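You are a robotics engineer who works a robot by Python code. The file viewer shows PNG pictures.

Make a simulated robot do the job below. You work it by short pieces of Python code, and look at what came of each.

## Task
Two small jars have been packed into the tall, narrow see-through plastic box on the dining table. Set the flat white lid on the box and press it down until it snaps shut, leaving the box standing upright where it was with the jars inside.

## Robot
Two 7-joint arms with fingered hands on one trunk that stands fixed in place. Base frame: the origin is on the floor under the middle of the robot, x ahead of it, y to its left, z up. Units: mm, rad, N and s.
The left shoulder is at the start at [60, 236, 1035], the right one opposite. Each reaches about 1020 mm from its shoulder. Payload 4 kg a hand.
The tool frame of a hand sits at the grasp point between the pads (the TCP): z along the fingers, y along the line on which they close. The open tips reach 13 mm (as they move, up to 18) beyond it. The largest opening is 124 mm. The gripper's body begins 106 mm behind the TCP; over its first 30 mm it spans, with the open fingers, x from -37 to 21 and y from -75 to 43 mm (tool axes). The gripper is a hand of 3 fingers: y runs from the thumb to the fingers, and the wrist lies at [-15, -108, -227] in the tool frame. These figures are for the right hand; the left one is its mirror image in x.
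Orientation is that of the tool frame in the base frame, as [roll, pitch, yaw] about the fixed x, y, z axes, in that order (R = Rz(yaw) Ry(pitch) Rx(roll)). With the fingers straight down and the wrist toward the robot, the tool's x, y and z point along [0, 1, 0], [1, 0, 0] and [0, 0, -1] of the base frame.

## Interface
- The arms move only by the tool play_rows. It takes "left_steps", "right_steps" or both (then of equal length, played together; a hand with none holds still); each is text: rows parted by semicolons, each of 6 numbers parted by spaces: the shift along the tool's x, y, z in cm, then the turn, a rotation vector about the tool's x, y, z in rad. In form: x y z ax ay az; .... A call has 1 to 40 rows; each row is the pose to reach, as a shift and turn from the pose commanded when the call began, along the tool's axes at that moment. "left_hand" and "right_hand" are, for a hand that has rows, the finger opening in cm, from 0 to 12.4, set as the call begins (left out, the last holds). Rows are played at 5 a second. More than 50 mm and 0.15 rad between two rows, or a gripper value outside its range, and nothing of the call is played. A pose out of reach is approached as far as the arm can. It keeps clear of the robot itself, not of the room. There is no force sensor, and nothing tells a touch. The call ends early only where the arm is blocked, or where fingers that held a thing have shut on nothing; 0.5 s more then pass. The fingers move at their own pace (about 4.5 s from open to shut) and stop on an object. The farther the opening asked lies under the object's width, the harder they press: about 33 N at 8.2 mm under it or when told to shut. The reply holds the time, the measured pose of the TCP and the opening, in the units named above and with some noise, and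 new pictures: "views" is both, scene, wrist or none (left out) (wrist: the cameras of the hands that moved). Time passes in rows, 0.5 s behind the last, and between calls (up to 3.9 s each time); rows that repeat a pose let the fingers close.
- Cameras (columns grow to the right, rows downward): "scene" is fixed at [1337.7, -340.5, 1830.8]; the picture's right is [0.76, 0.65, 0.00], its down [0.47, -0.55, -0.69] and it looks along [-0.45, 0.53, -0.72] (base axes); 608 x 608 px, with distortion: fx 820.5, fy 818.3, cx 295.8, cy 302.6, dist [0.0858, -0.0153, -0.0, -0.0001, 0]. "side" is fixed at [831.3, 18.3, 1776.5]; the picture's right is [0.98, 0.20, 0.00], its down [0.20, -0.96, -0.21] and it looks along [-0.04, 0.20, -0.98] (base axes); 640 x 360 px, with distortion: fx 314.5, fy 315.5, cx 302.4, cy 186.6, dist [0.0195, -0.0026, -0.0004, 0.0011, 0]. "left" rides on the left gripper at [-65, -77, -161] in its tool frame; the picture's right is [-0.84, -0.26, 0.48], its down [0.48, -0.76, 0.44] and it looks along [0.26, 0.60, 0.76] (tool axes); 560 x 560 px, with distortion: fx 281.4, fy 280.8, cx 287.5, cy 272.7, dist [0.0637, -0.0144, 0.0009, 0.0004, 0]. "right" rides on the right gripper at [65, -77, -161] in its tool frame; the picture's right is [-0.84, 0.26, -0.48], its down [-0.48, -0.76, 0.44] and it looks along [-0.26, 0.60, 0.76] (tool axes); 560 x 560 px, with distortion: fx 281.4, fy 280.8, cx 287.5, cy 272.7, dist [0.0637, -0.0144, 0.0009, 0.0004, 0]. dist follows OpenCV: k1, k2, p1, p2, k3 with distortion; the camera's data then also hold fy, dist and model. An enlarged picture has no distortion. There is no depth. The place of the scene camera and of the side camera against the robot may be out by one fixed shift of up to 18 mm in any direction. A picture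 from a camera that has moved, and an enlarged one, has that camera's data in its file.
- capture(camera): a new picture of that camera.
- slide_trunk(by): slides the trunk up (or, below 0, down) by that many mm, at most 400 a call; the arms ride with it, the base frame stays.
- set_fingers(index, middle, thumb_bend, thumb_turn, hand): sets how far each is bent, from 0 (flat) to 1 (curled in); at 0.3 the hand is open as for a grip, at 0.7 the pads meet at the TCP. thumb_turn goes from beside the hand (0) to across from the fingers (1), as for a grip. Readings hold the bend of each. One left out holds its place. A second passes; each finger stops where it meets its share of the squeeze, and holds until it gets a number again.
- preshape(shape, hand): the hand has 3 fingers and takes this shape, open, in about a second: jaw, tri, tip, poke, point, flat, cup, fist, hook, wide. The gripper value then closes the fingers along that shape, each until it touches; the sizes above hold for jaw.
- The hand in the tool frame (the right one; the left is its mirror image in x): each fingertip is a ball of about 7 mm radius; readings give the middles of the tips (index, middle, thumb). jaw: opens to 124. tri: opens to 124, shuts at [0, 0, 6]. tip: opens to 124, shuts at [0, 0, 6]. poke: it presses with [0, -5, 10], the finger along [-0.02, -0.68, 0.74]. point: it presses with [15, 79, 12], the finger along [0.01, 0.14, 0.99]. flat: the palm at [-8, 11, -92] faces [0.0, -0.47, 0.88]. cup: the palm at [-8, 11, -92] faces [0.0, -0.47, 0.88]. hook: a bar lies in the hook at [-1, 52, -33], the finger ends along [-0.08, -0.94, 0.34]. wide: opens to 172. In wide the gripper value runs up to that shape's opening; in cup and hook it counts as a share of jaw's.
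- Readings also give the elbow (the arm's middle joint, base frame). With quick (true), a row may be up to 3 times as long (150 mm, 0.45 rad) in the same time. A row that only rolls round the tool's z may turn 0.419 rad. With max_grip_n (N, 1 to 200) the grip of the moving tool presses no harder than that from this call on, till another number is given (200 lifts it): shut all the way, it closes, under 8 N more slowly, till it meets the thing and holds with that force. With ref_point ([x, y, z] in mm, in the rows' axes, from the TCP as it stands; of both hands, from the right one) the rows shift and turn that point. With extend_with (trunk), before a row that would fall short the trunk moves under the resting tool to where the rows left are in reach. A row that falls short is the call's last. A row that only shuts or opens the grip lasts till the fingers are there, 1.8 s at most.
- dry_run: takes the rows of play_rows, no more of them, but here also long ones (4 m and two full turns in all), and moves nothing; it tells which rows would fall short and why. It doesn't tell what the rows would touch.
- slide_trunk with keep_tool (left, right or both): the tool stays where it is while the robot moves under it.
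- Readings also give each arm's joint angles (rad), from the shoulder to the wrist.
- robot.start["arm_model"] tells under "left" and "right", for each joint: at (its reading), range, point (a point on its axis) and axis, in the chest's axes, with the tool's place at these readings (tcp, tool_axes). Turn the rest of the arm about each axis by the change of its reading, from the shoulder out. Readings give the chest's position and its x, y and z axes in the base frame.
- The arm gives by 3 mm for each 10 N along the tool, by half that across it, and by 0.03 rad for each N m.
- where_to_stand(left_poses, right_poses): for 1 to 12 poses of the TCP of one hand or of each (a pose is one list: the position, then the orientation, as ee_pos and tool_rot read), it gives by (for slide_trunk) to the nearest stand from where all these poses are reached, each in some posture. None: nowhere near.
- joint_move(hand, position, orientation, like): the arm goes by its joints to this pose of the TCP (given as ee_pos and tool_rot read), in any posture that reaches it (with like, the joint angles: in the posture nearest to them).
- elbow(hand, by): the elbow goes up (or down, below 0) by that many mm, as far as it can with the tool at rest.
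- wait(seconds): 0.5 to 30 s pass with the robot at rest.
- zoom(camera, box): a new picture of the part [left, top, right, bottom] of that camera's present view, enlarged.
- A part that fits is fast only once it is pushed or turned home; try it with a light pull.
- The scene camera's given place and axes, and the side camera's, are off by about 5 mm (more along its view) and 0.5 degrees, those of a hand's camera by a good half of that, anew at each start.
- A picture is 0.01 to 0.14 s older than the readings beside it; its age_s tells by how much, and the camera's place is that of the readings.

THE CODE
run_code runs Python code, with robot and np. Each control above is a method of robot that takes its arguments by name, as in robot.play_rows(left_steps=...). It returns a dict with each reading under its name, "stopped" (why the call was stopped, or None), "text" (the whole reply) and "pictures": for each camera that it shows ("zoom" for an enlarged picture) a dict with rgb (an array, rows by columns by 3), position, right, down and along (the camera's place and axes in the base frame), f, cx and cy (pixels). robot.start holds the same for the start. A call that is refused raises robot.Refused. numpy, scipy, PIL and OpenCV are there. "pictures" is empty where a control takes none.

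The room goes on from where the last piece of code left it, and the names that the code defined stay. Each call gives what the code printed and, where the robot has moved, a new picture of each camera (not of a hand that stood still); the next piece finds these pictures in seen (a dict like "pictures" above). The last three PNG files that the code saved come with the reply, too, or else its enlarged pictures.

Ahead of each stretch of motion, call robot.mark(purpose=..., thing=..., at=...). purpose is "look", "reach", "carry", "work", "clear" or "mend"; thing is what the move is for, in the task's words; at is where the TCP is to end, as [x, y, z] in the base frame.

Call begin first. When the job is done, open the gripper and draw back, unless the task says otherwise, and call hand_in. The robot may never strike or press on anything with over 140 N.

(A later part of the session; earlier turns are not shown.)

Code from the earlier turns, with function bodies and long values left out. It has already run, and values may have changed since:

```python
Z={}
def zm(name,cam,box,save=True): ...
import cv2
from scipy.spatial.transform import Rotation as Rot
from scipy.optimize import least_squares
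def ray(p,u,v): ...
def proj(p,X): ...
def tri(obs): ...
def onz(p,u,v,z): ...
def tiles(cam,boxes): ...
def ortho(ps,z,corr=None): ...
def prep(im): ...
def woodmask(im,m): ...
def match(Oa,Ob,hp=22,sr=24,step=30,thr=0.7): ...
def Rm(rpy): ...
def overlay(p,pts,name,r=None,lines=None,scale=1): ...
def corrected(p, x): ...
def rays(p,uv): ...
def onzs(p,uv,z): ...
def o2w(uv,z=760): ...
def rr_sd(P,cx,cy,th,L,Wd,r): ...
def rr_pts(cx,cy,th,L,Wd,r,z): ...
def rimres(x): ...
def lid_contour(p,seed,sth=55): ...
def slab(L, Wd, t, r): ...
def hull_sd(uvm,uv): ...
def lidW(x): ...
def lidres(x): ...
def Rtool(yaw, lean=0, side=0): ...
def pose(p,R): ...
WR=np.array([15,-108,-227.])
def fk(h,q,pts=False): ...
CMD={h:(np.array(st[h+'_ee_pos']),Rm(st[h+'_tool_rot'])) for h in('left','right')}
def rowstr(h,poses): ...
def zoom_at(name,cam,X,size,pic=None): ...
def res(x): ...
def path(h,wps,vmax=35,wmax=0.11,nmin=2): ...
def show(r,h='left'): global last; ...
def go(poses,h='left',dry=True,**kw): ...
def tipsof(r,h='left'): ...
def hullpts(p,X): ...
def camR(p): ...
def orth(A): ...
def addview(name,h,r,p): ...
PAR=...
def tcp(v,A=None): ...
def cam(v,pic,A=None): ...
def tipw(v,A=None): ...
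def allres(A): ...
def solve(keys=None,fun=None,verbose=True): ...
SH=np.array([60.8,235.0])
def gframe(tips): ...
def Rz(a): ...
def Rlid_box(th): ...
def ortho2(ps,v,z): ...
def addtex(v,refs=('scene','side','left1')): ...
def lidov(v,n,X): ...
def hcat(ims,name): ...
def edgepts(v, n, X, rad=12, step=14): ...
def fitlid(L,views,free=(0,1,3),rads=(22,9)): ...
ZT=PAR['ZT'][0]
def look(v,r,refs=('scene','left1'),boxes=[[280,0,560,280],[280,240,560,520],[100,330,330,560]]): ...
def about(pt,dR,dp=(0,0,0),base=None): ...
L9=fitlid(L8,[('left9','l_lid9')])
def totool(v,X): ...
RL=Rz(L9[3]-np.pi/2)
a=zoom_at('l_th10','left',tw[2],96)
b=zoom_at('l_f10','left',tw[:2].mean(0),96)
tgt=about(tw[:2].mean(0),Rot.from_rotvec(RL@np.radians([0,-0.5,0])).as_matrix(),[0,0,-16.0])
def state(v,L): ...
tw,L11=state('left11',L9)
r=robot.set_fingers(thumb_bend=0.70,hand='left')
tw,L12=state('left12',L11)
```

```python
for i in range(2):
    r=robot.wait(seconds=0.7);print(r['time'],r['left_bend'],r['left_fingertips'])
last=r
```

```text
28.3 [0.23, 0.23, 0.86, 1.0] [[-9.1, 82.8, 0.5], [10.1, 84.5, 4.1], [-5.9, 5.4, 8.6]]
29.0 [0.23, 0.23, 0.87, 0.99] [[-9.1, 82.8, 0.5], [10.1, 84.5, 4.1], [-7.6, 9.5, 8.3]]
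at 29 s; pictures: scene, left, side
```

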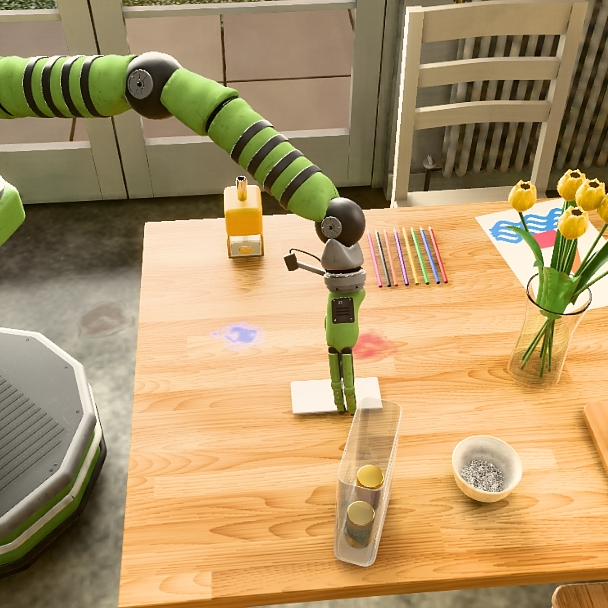

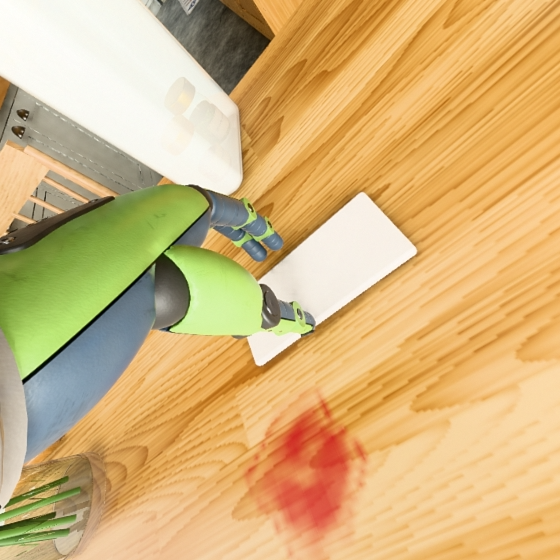

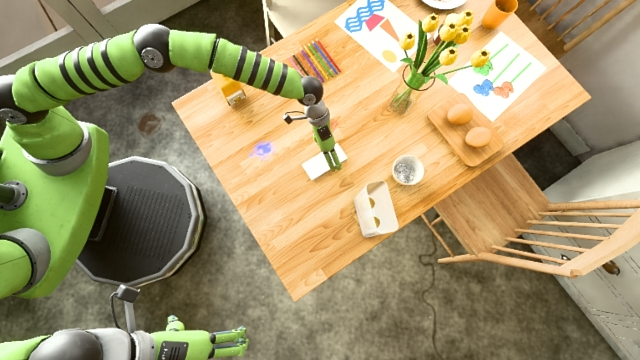

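```python
tipsG=[(-7.4,71.5,3.9),(8.7,70.2,4.8),(-5.8,-5.5,10.9)]
G,c,s,off=gframe(tipsG);RL=Rz(L12[3]-np.pi/2);Rg=RL@G.T
pg=np.r_[L12[:2],ZT+6.5]+RL@[5,8,0]-Rg@c
print(pg,G.T@(WR-c),np.linalg.norm(pg+Rg@WR-[*SH,1034]),off)
robot.mark(purpose='mend',thing='flat white lid',at=pg.round().tolist())
r=go(path('left',[(pg+[0,0,14],Rg)],vmax=10,wmax=0.04),max_grip_n=10)
r=robot.set_fingers(index=0.30,middle=0.30,thumb_bend=0.40,hand='left');show(r)
tw,L13=state('left13',L12)
```

```text
[845.  349.5 768.4] [-118.2   15.7  246.8] 755.4520885053076 -0.08066782601783394
t 30.4 stopped None | tcp [844.5 350.8 784.7] err [-0.5  1.3  2.3] rot err(deg) [0.12, -0.24, 0.12]
 bend [0.23, 0.23, 0.38, 0.99] w 67.7 tips [[-9.1, 82.8, 0.5], [10.1, 84.5, 4.1], [-6.0, 0.7, 8.1]]
 tipsW [[889.9, 281.4, 776.4], [905.7, 292.6, 773.7], [840.2, 347.3, 776.3]] reach 753.5 q [0.314, 1.19, 0.244, 0.663, -0.08, 0.946, -1.199] elbow [426.7, 374.6, 1102.2] chest [2.6, -0.2, 1033.1]
t 31.8 stopped None | tcp [844.6 351.  784.7] err [-0.4  1.5  2.3] rot err(deg) [0.13, -0.16, 0.06]
 bend [0.3, 0.3, 0.39, 1.0] w 96.4 tips [[-7.8, 68.7, 5.1], [9.7, 69.4, 4.7], [-0.7, -42.5, 9.9]]
 tipsW [[881.9, 293.7, 773.1], [895.9, 304.2, 774.3], [817.0, 384.3, 778.6]] reach 754.0 q [0.314, 1.19, 0.244, 0.663, -0.08, 0.946, -1.199] elbow [426.7, 374.6, 1102.2] chest [2.6, -0.1, 1033.1]
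scene left13 66 [ 0.1 -0.3]
left1 left13 66 [ 0.1 -0.2]
true-CMD [-0.   0.6  1.8] [0.12, -0.2, 0.03]
l_left13 (560, 560, 3) 663.4 217.2 229.1
[59] [854.454, 321.838, 759.285, 0.766, 144.968, 64.553, 8.479] med res 0.18
tips in lid frame [[ 40.1  -0.1  21.3]
 [ 42.3  17.3  22.6]
 [-70.1  16.   26.8]]
at 32 s; pictures: scene, left, side, o1.png
```

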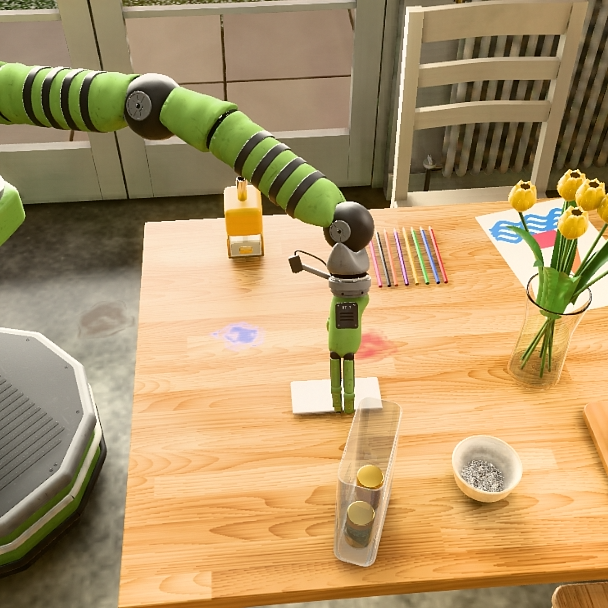

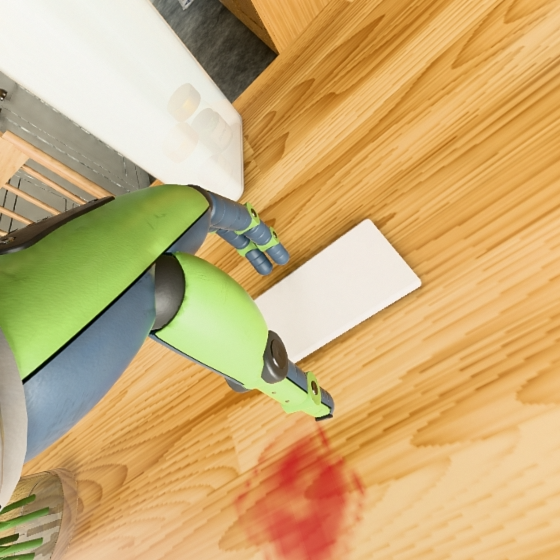

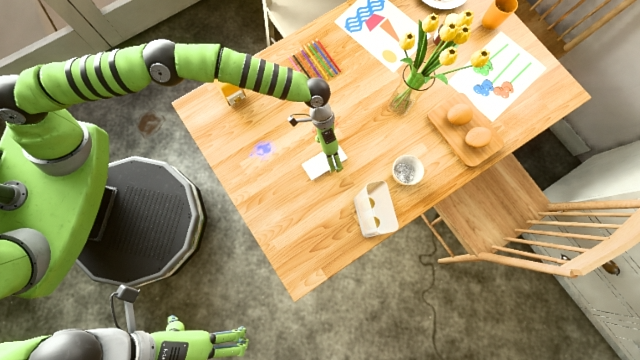

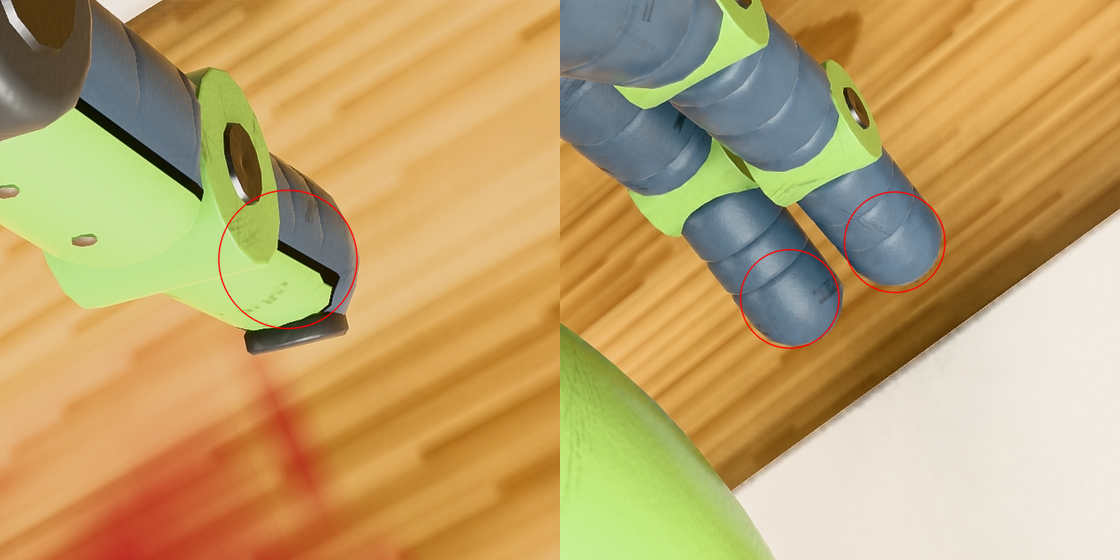

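```python
r=go(path('left',[(CMD['left'][0]+RL@[1.0,0,-15.5],CMD['left'][1])],vmax=8))
tw,L14=state('left14',L13)
hts=tw[:,2]-ZT
if hts[:2].max()<8.0:
    r=robot.set_fingers(index=0.305,middle=0.317,thumb_bend=0.95,hand='left');show(r)
    tw,L15=state('left15',L14)
```

```text
t 33.3 stopped None | tcp [846.2 348.6 767.9] err [ 0.5 -0.2  1. ] rot err(deg) [-0.14, -0.38, 0.1]
 bend [0.3, 0.3, 0.34, 0.99] w 100.4 tips [[-7.8, 68.7, 5.1], [8.9, 69.0, 4.5], [0.7, -46.8, 9.1]]
 tipsW [[883.6, 291.3, 756.7], [896.7, 301.6, 758.1], [817.0, 385.9, 762.8]] reach 754.9 q [0.319, 1.22, 0.248, 0.646, -0.079, 0.934, -1.211] elbow [428.5, 377.5, 1092.7] chest [2.5, -0.2, 1033.2]
scene left14 53 [-0.  -0.3]
left1 left14 53 [-0.  -0.4]
true-CMD [0.7 0.1 1.7] [-0.02, -0.32, 0.05]
l_left14 (560, 560, 3) 663.4 217.2 229.1
[56] [854.297, 321.819, 759.285, 0.768, 144.968, 64.553, 8.479] med res 0.16
tips in lid frame [[ 42.1   0.2   6. ]
 [ 43.9  16.8   7.4]
 [-72.2  18.1  12.3]]
t 34.7 stopped None | tcp [845.9 348.5 767.7] err [ 0.2 -0.3  0.8] rot err(deg) [-0.13, -0.3, -0.07]
 bend [0.29, 0.31, 0.39, 1.0] w 70.8 tips [[-6.8, 69.8, 4.5], [9.7, 68.4, 5.3], [-4.2, -15.8, 11.7]]
 tipsW [[884.6, 290.8, 757.0], [896.5, 302.3, 757.1], [832.5, 359.2, 757.2]] reach 755.1 q [0.321, 1.218, 0.25, 0.648, -0.079, 0.935, -1.213] elbow [428.5, 377.5, 1092.7] chest [2.5, -0.2, 1033.1]
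scene left15 57 [ 0. -1.]
left1 left15 55 [-0. -1.]
true-CMD [ 0.4 -0.1  1.4] [-0.17, -0.33, -0.06]
l_left15 (560, 560, 3) 663.4 217.2 229.1
[60] [854.305, 321.785, 759.285, 0.768, 144.968, 64.553, 8.479] med res 0.1
tips in lid frame [[ 43.2   0.6   6.4]
 [ 43.2  17.1   6.6]
 [-42.1  10.6   6.5]]
at 35 s; pictures: scene, left, side, o1.png
```

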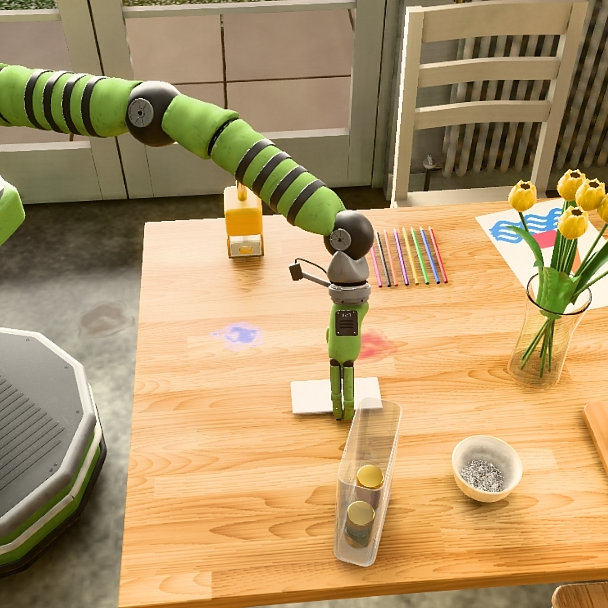

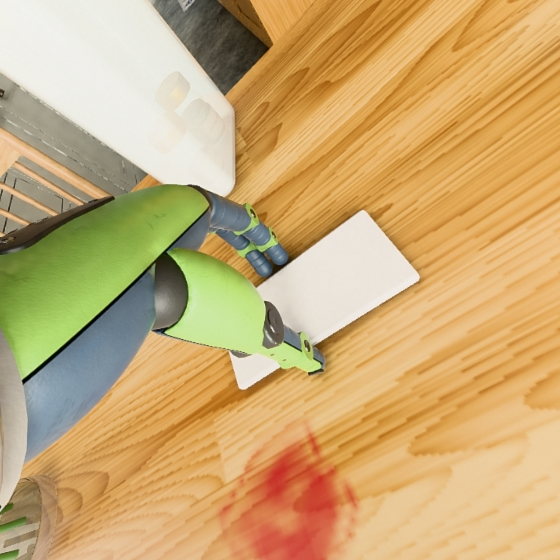

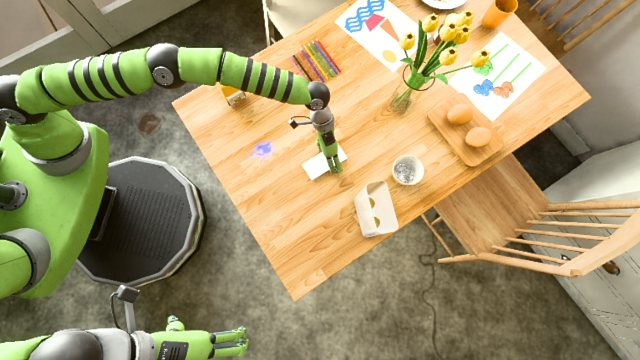

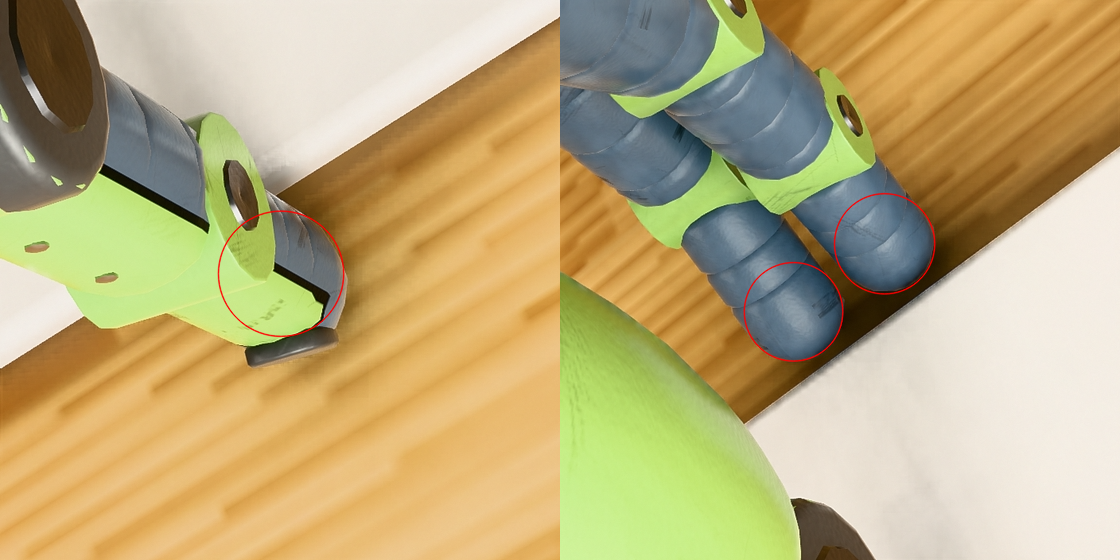

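```python
r=robot.set_fingers(thumb_bend=0.97,hand='left');show(r)
tw,L16=state('left16',L15)
```

```text
t 36.0 stopped None | tcp [846.  348.5 767.8] err [ 0.3 -0.3  0.9] rot err(deg) [-0.05, -0.31, -0.01]
 bend [0.28, 0.3, 0.82, 0.99] w 62.3 tips [[-7.7, 71.5, 4.1], [8.8, 70.7, 3.7], [-6.3, -5.4, 10.0]]
 tipsW [[885.1, 289.0, 757.2], [897.4, 299.9, 758.5], [837.6, 349.7, 758.0]] reach 755.0 q [0.319, 1.218, 0.248, 0.649, -0.079, 0.934, -1.211] elbow [430.1, 374.3, 1092.2] chest [2.5, -0.2, 1033.1]
scene left16 58 [-0.1 -0.9]
left1 left16 57 [-0.2 -0.8]
true-CMD [ 0.4 -0.1  1.6] [-0.04, -0.33, 0.02]
l_left16 (560, 560, 3) 663.4 217.2 229.1
[58] [858.308, 315.251, 759.285, 0.811, 144.968, 64.553, 8.479] med res 0.12
tips in lid frame [[ 37.4  -0.3   6.6]
 [ 38.8  16.1   8. ]
 [-38.9  10.9   7.4]]
at 36 s; pictures: scene, left, side, o1.png
```

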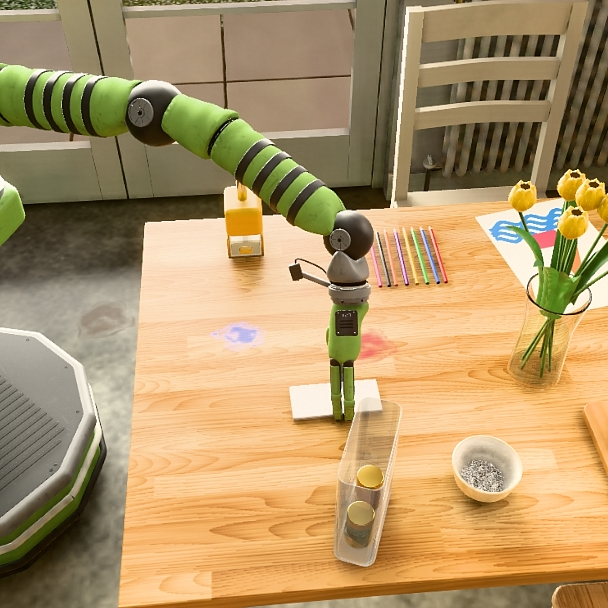

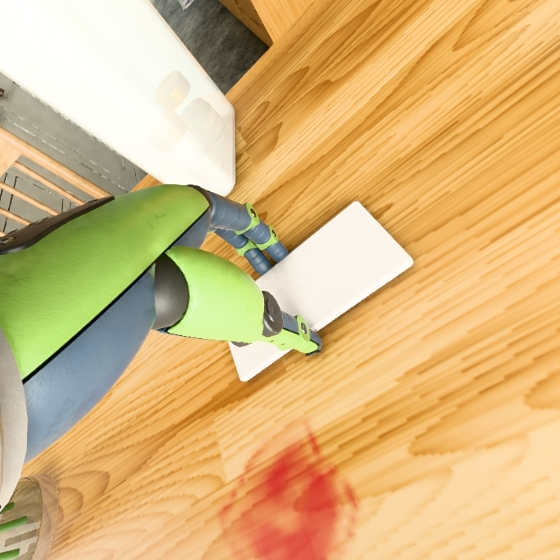

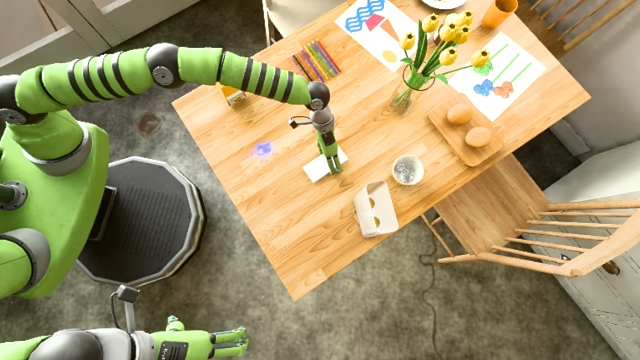

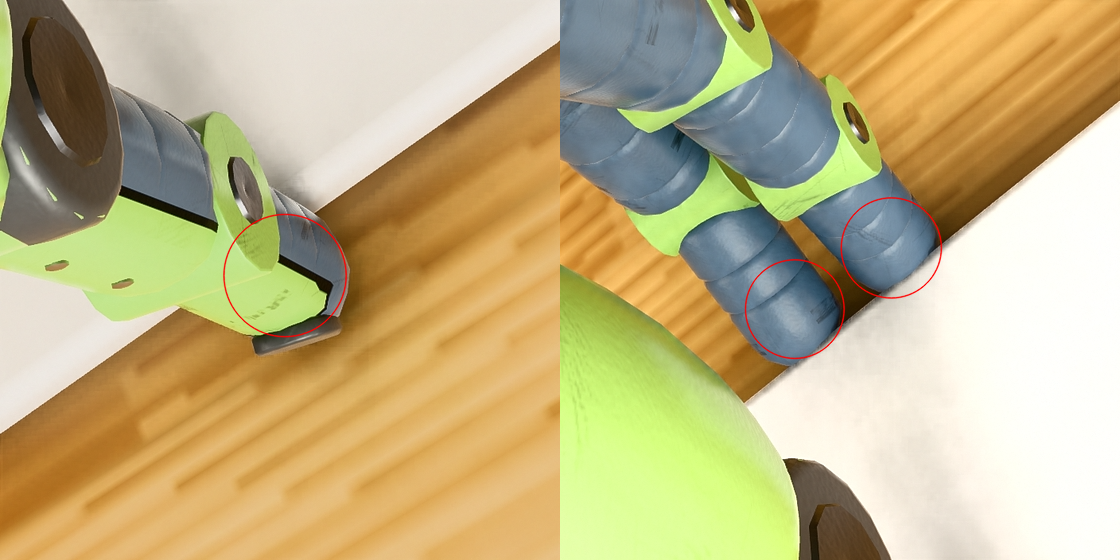

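```python
robot.mark(purpose='carry',thing='flat white lid',at=[990,157,962])
r=go(path('left',[(CMD['left'][0]+[-2,0,16],CMD['left'][1])],vmax=7))
tw=look('left17',r);zm('l_left17','left',[195,175,435,415],False)
c_=zoom_at('sc_f17','scene',tw.mean(0),110);d=zoom_at('sd_f17','side',tw.mean(0),60)
hcat([Z['l_left16']['rgb'],Z['l_left17']['rgb']],'o1');hcat([c_['rgb'],d['rgb']],'o2')
```

```text
t 37.4 stopped None | tcp [845.2 350.2 783.4] err [1.5 1.4 0.5] rot err(deg) [0.28, -0.26, -0.05]
 bend [0.29, 0.3, 0.82, 0.99] w 62.3 tips [[-7.7, 72.0, 5.5], [9.5, 69.8, 4.6], [-6.1, -5.0, 10.4]]
 tipsW [[884.6, 290.5, 771.0], [896.5, 302.9, 773.0], [837.2, 351.3, 773.2]] reach 754.0 q [0.314, 1.185, 0.244, 0.677, -0.082, 0.937, -1.197] elbow [425.2, 378.1, 1103.6] chest [2.6, -0.1, 1033.1]
scene left17 70 [ 0.8 -1. ]
left1 left17 69 [ 0.8 -1.1]
true-CMD [ 0.1 -0.7  1. ] [0.19, -0.2, 0.05]
l_left17 (560, 560, 3) 663.4 217.2 229.1
at 37 s; pictures: scene, left, side, o1.png, o2.png
```

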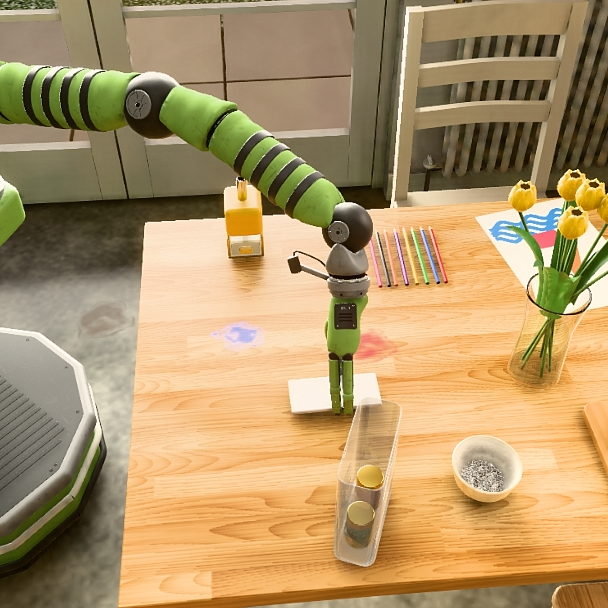

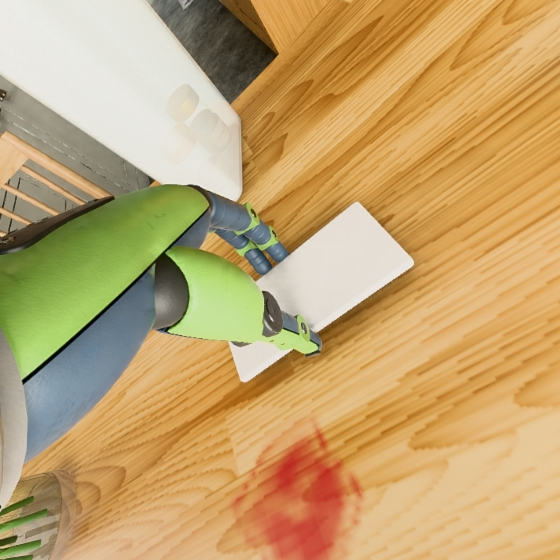

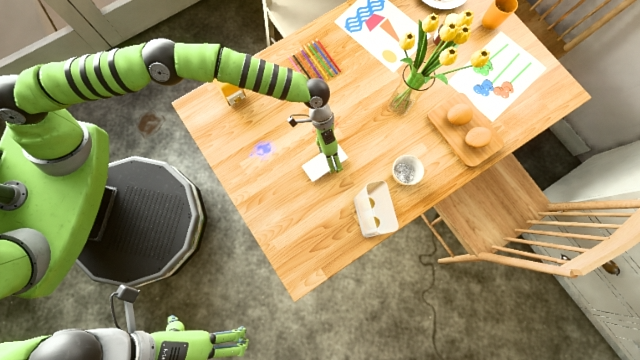

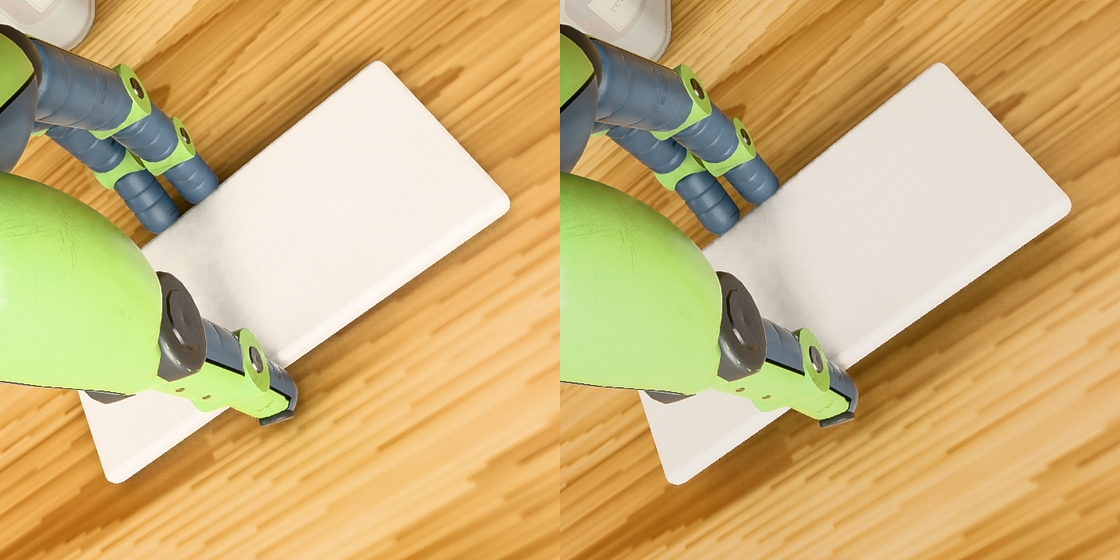

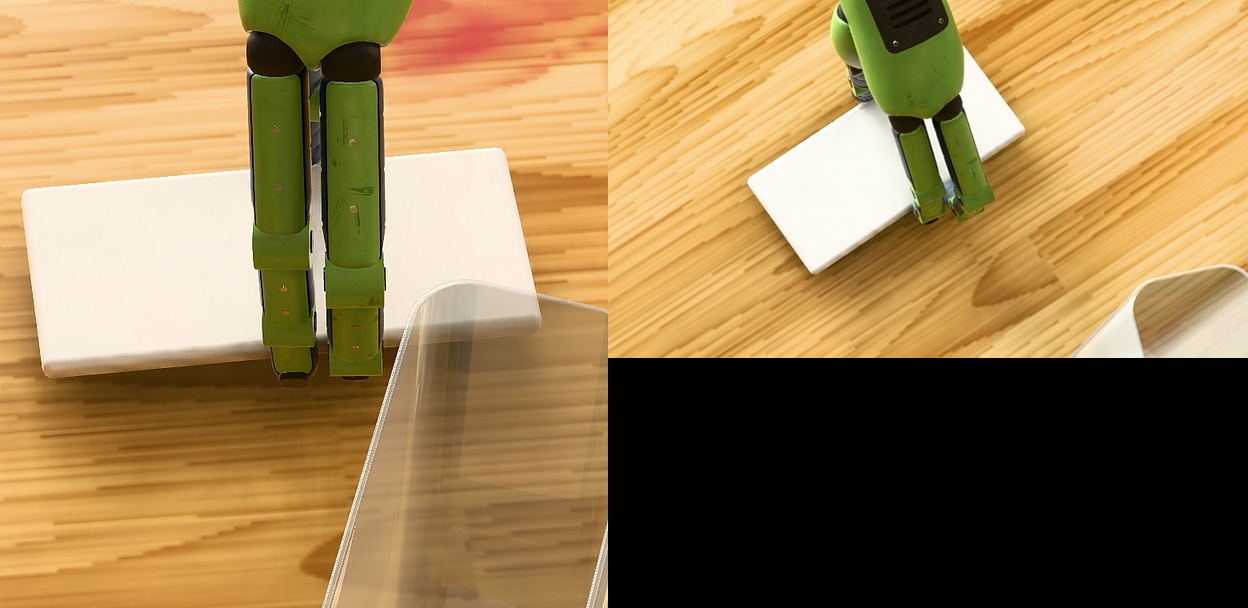

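```python
DIM=(145.0,64.5,8.0)
SLAB=slab(*DIM,2.2)+[0,0,DIM[2]/2];SLAB=SLAB[:,[1,0,2]]   # lid frame: u across, v along, origin in the middle
def fit6(c,R,views,rads=(14,7),prior=None):
    for rad in rads:
        E={(n,v):edgepts(v,n,SLAB@R.T+c,rad) for v,n in views}
        def f(x):
            X=SLAB@(R@Rot.from_rotvec(x[3:]/100).as_matrix()).T+c+x[:3];o=[x*0.02]
            for (n,v),uv in E.items():
                if len(uv): q=cam(v,Z[n]);o.append(hull_sd(proj(q,X),uv)*((X.mean(0)-q['position'])@q['along'])/q['f'])
            return np.concatenate(o)
        S=least_squares(f,np.zeros(6),loss='cauchy',f_scale=0.5);c=c+S.x[:3];R=R@Rot.from_rotvec(S.x[3:]/100).as_matrix()
    print([len(e) for e in E.values()],c,np.round(Rot.from_matrix(R).as_euler('xyz',degrees=True),2).tolist(),'med',round(np.median(abs(S.fun)),2));return c,R
p16,R16=tcp('left16');cH=R16.T@(np.r_[L16[:2],755.05]-p16);RH=R16.T@Rz(L16[3]-np.pi/2)
p,R=tcp('left17');print(p+R@cH)
cl,Rl=fit6(p+R@cH,R@RH,[('left17','l_left17'),('scene','sc_f17'),('side','sd_f17')])
cH=R.T@(cl-p);RH=R.T@Rl;print('tips in lid',(tw-cl)@Rl,'wrist',RH.T@(WR-cH))
B=PAR['BOX'];RB=Rz(B[2]-np.pi/2);cB=np.r_[B[:2],B[6]]
def place(th,du=0,dv=0,dz=0):
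    Rl=Rlid_box(th);cl=cB+RB@[-29.1+du,dv,dz]+Rl@[29.1,0,4.0];R=Rl@RH.T;return cl-R@cH,R
for th in [22,23,24,25,26,27]:
    p,R=place(th,1);w=p+R@WR;print(th,p,w,round(np.linalg.norm(w[:2]-SH),1))
```

```text
[856.  314.7 770.3]
[59, 44, 30] [855.6 315.3 770.5] [0.15, -0.37, -43.57] med 0.13
tips in lid [[ 38.5  -0.5   0.8]
 [ 38.6  16.8   2.7]
 [-37.8  10.8   3.4]] wrist [-115.8   29.7  250.3]
22 [983.8 170.1 967.6] [ 825.3  115.2 1155.4] 773.8
23 [983.6 170.  967.4] [ 822.1  113.8 1152.3] 770.9
24 [983.3 169.9 967.3] [ 818.9  112.4 1149.1] 768.0
25 [983.1 169.8 967.1] [ 815.8  111.  1145.9] 765.1
26 [982.9 169.7 967. ] [ 812.7  109.6 1142.7] 762.3
27 [982.6 169.6 966.8] [ 809.7  108.3 1139.3] 759.6
at 37 s; pictures: none, as the robot has not moved
```

```python
def lidpose(c,yaw,th):
    Rl=Rz(np.radians(yaw))@Rot.from_euler('y',-th,degrees=True).as_matrix();R=Rl@RH.T;return np.array(c,float)-R@cH,R
fin=place(24.5,0,0,18)
robot.mark(purpose='carry',thing='flat white lid',at=fin[0].round().tolist())
r=robot.slide_trunk(by=110);CMD['left']=(CMD['left'][0]+[0,0,110],CMD['left'][1]);CMD['right']=(CMD['right'][0]+[0,0,110],CMD['right'][1]);show(r)
if r['left_gripper_width']>59:
    ps=path('left',[lidpose([868,298,975],-25,7),lidpose([945,232,1012],3,17),fin],vmax=28,wmax=0.09)
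    gap=min(np.min(np.hypot(np.maximum(rr_sd(X,*B[:6]),0),np.maximum(X[:,2]-B[6],0))) for X in [SLAB@(R@RH).T+p+R@cH for p,R in ps])
    print(len(ps),'gap',gap,'max reach',max(np.linalg.norm(p+R@WR-[*SH,1144]) for p,R in ps))
    r=go(ps)
```

```text
t 39.5 stopped None | tcp [845.5 350.  893.1] err [1.8 1.2 0.2] rot err(deg) [0.21, -0.17, 0.07]
 bend [0.29, 0.3, 0.82, 0.99] w 62.3 tips [[-7.7, 72.0, 5.5], [8.8, 68.7, 5.7], [-6.1, -5.0, 10.4]]
 tipsW [[885.0, 290.3, 880.7], [895.7, 303.3, 881.7], [837.4, 351.1, 882.9]] reach 753.2 q [0.314, 1.185, 0.246, 0.679, -0.082, 0.937, -1.197] elbow [428.8, 378.4, 1215.3] chest [4.1, -0.5, 1143.3]
16 gap 18.958588508398993 max reach 766.0160264479223
t 44.0 stopped None | tcp [983.2 168.6 986.9] err [ 0.9 -0.9  1.7] rot err(deg) [0.17, 0.15, 0.02]
 bend [0.29, 0.3, 0.82, 0.99] w 62.3 tips [[-8.2, 70.9, 5.0], [8.8, 68.7, 5.7], [-5.8, -6.0, 11.4]]
 tipsW [[1051.6, 180.9, 1004.1], [1044.4, 196.5, 1004.5], [982.7, 163.7, 973.6]] reach 767.4 q [-0.374, 1.468, -1.031, 0.503, 0.044, 0.553, 0.672] elbow [440.8, 133.5, 1206.0] chest [2.9, 0.7, 1142.9]
at 44 s; pictures: scene, right, left, side
```

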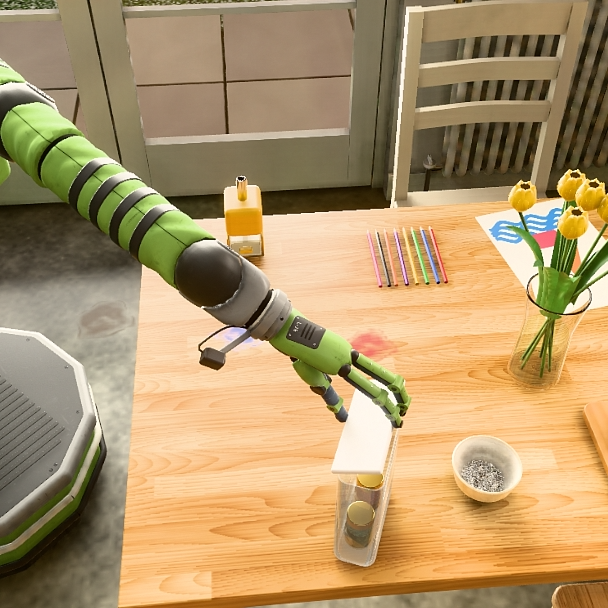

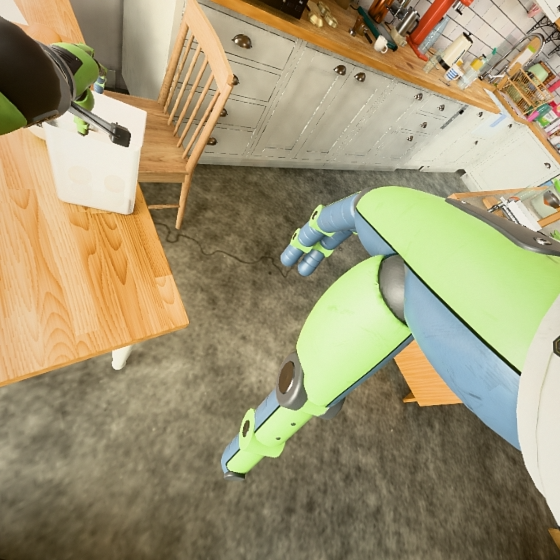

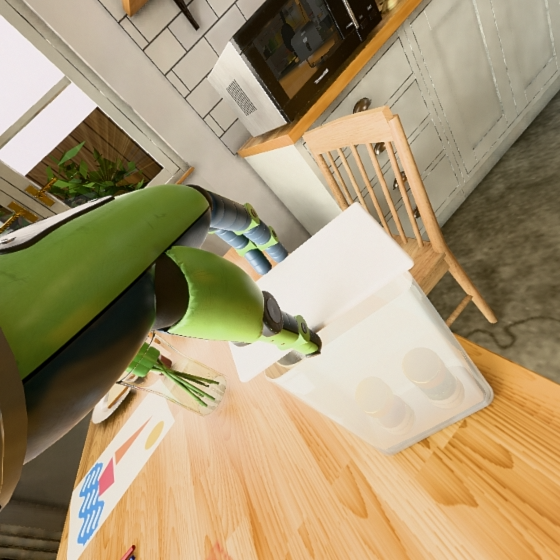

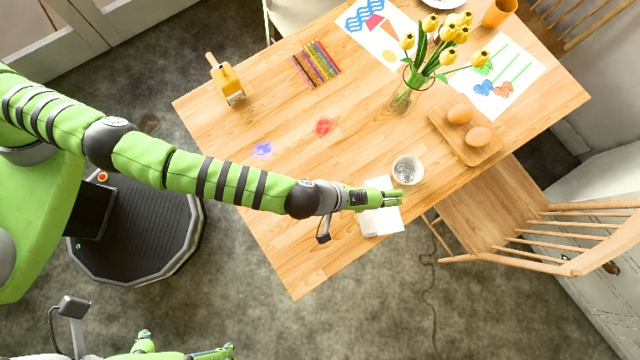

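```python
tw=look('left18',last,refs=('scene','side'),boxes=[[380,380,560,560],[220,400,380,560],[440,320,560,440]])
addview('right1','right',last,seen['right']);PAR['right1']=np.zeros(6)
def boxzooms(k):
    zm('l_'+k,'left',[210,180,440,410],False);zm('sc_'+k,'scene',[310,372,430,505],False);zm('sd_'+k,'side',[350,170,415,240],False);zm('r_'+k,'right',[65,60,165,160],False)
boxzooms('18')
p,R=tcp('left18');cl,Rl=p+R@cH,R@RH
def ov(v,n,cl,Rl,scale=1):
    q=cam(v,Z[n]);return overlay(q,None,None,lines=[hullpts(q,SLAB@Rl.T+cl),rr_pts(*PAR['BOX'])],scale=scale)
hcat([ov('left18','l_18',cl,Rl,1.6),ov('scene','sc_18',cl,Rl,1.5)],'o1');hcat([ov('side','sd_18',cl,Rl,2)[:,300:1000],ov('right1','r_18',cl,Rl,1.3)],'o2')
hcat([Z['l_18']['rgb'],Z['sc_18']['rgb']],'o3')
print((cl-cB)@RB,np.round(Rot.from_matrix(RB.T@Rl).as_euler('yxz',degrees=True),2).tolist())
```

```text
scene left18 24 [0.9 1.2]
side left18 38 [0.8 1.3]
true-CMD [-0.3 -0.4  2.3] [0.24, 0.11, 0.04]
l_18 (560, 560, 3) 692.3 190.4 226.8
sc_18 (608, 608, 3) 3765.4 -35.5 -318.6
sd_18 (358, 640, 3) 1617.0 -90.8 84.8
r_18 (560, 560, 3) 1626.9 1242.1 1190.4
[-4.7 -0.3 35.9] [-24.5, 0.26, 0.04]
at 44 s; pictures: o1.png, o2.png, o3.png
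```

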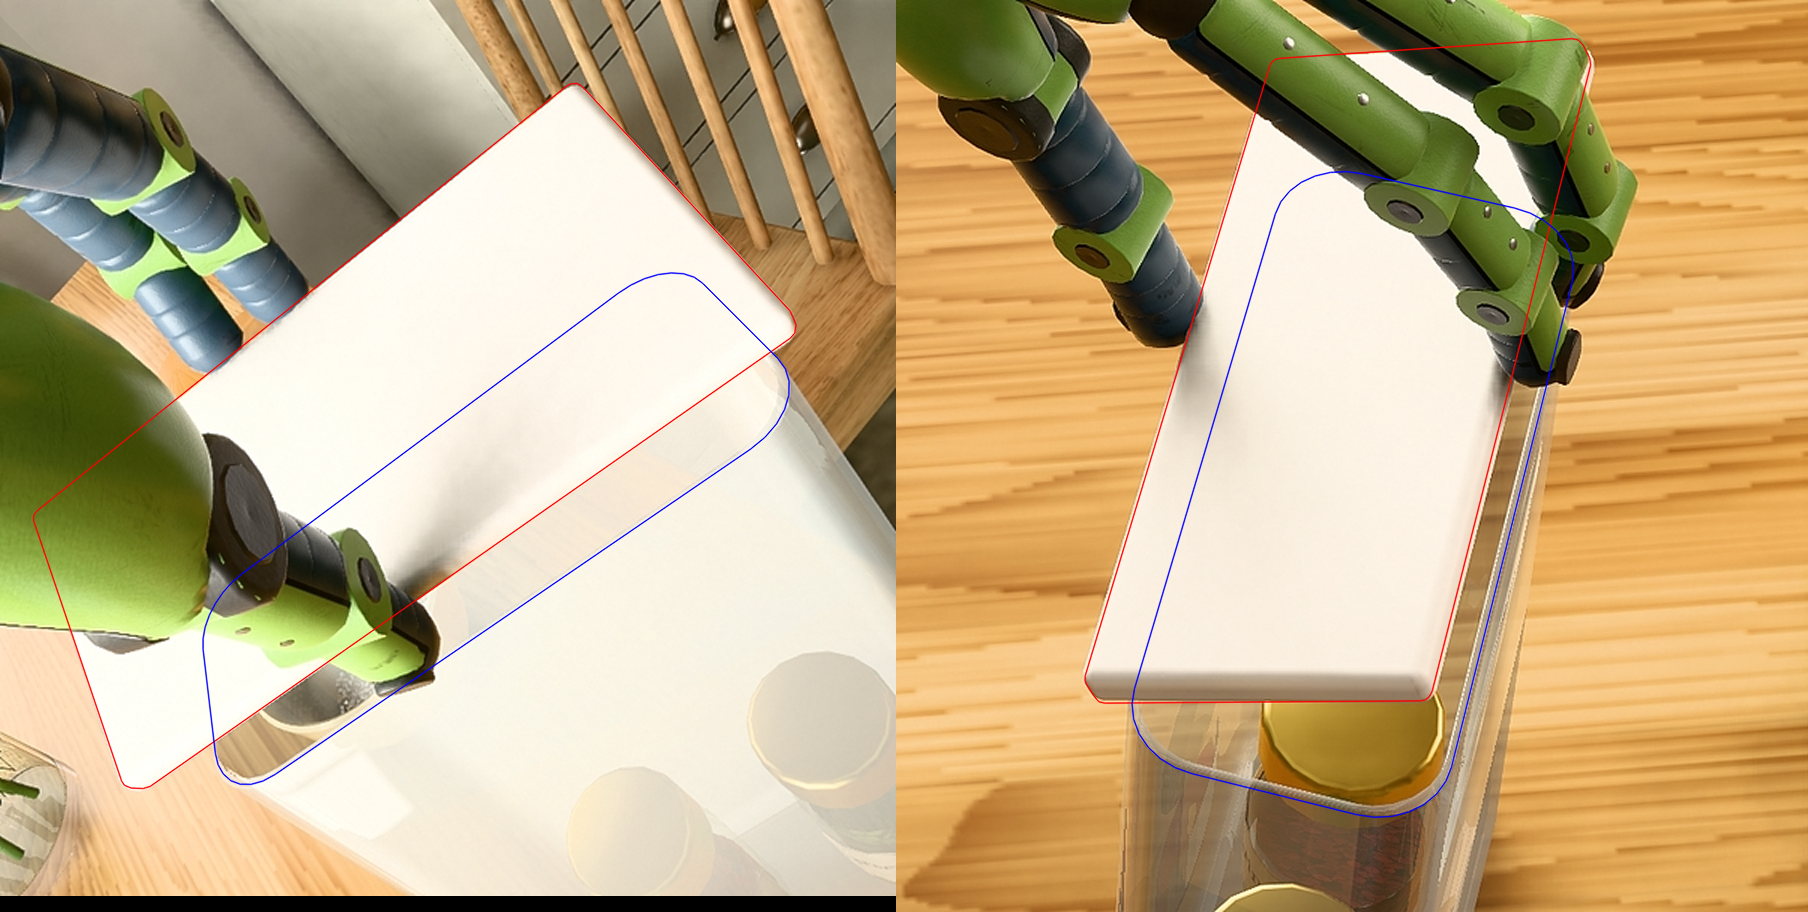

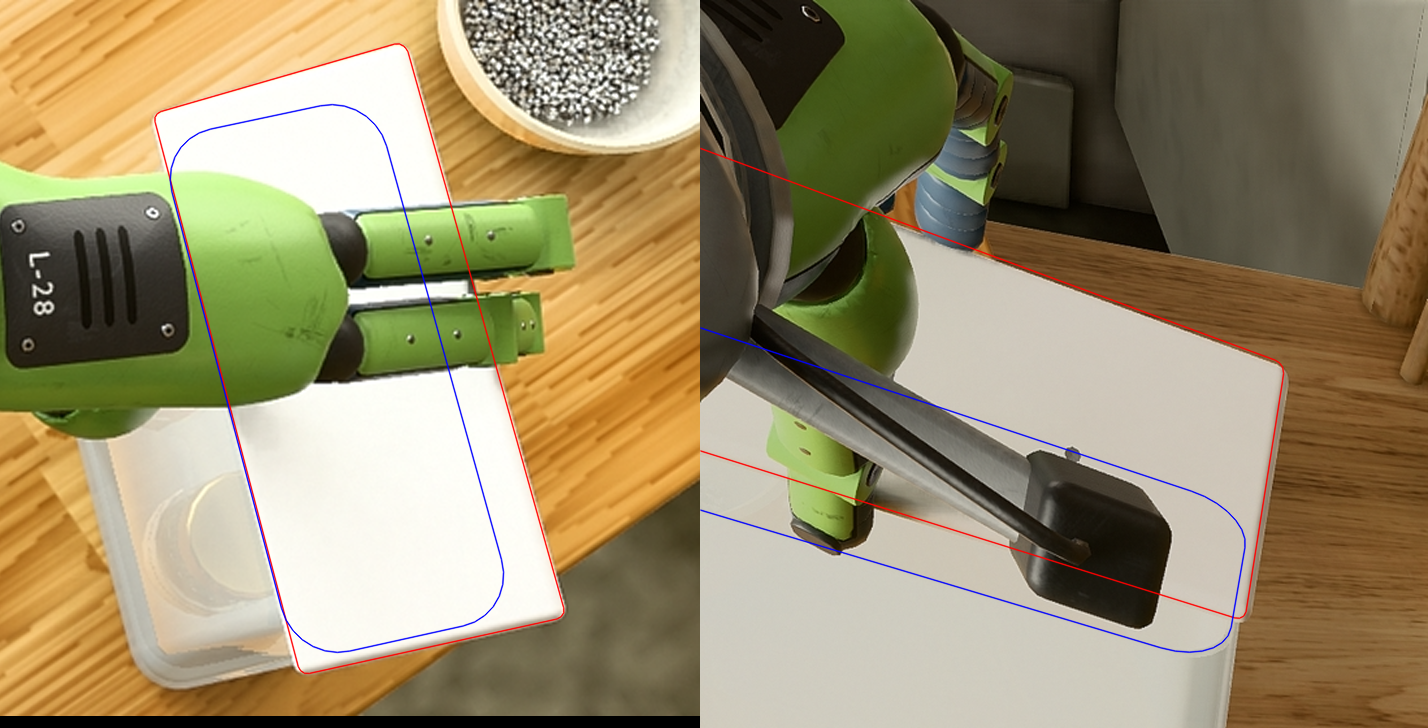

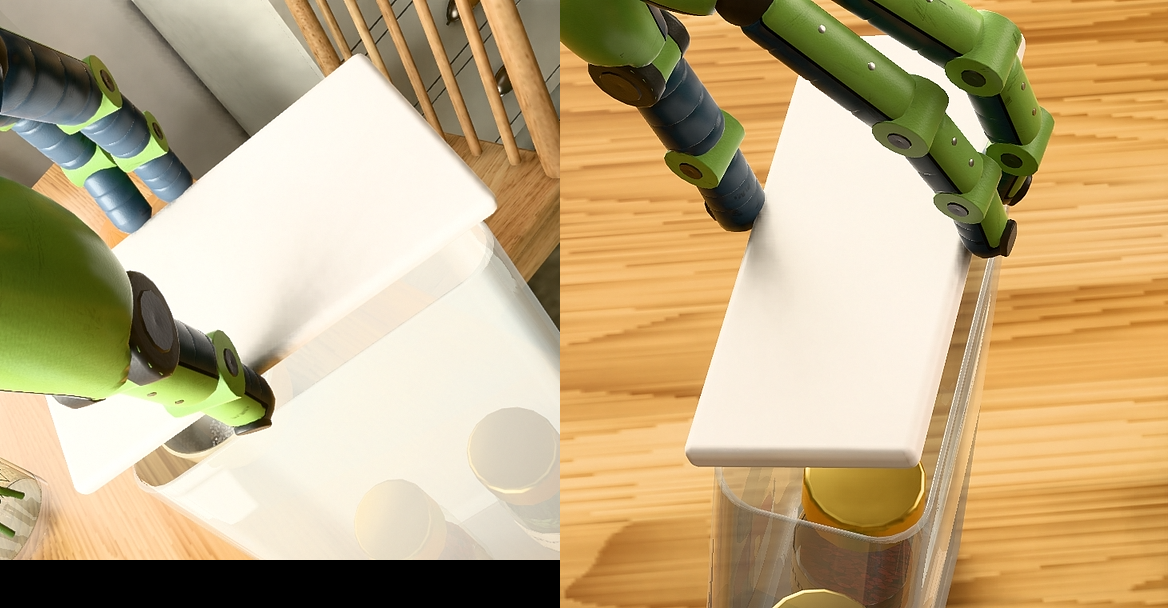

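```python
tgt=about(cl,Rot.from_rotvec(RB@np.radians([-0.2,0,0])).as_matrix(),RB@[0.4,0.2,-19.7])
robot.mark(purpose='carry',thing='flat white lid',at=tgt[0].round().tolist())
r=go(path('left',[tgt],vmax=7))
LB=[[380,390,560,560],[220,400,380,560],[440,330,560,450]]
tw=look('left19',last,refs=('scene','side'),boxes=LB);boxzooms('19')
p,R=tcp('left19');cl,Rl=p+R@cH,R@RH
hcat([ov('left19','l_19',cl,Rl,1.6),ov('scene','sc_19',cl,Rl,1.5)],'o1');hcat([ov('side','sd_19',cl,Rl,2)[:,300:1000],cv2.resize(Z['r_19']['rgb'],None,fx=1.3,fy=1.3)],'o2')
hcat([Z['l_19']['rgb'],Z['sc_19']['rgb']],'o3')
print((cl-cB)@RB,np.round(Rot.from_matrix(RB.T@Rl).as_euler('yxz',degrees=True),2).tolist(),(tw-cB)@RB)
```

```text
t 45.4 stopped None | tcp [982.9 170.  967.7] err [0.3 0.2 2.3] rot err(deg) [0.05, -0.11, -0.06]
 bend [0.29, 0.3, 0.82, 0.99] w 62.3 tips [[-8.2, 70.9, 5.0], [8.8, 68.7, 5.7], [-5.8, -6.0, 11.4]]
 tipsW [[1051.2, 182.3, 985.3], [1044.0, 197.9, 985.5], [982.5, 165.1, 954.5]] reach 765.2 q [-0.368, 1.489, -1.035, 0.517, 0.042, 0.52, 0.693] elbow [445.0, 134.5, 1197.7] chest [2.9, 0.7, 1142.9]
scene left19 18 [0.2 1.2]
side left19 27 [0.2 1.2]
true-CMD [-0.6  1.   3.1] [0.05, -0.12, 0.05]
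l_19 (560, 560, 3) 692.3 190.4 226.8
sc_19 (608, 608, 3) 3765.4 -35.5 -318.6
sd_19 (358, 640, 3) 1617.0 -90.8 84.8
r_19 (560, 560, 3) 1626.9 1242.1 1190.4
[-4.   1.4 17.2] [-24.63, -0.2, 0.05] [[ 29.5   0.6  34. ]
 [ 29.2  17.7  34.3]
 [-40.3  12.6   3.2]]
at 45 s; pictures: scene, left, side, o1.png, o2.png, o3.png
```

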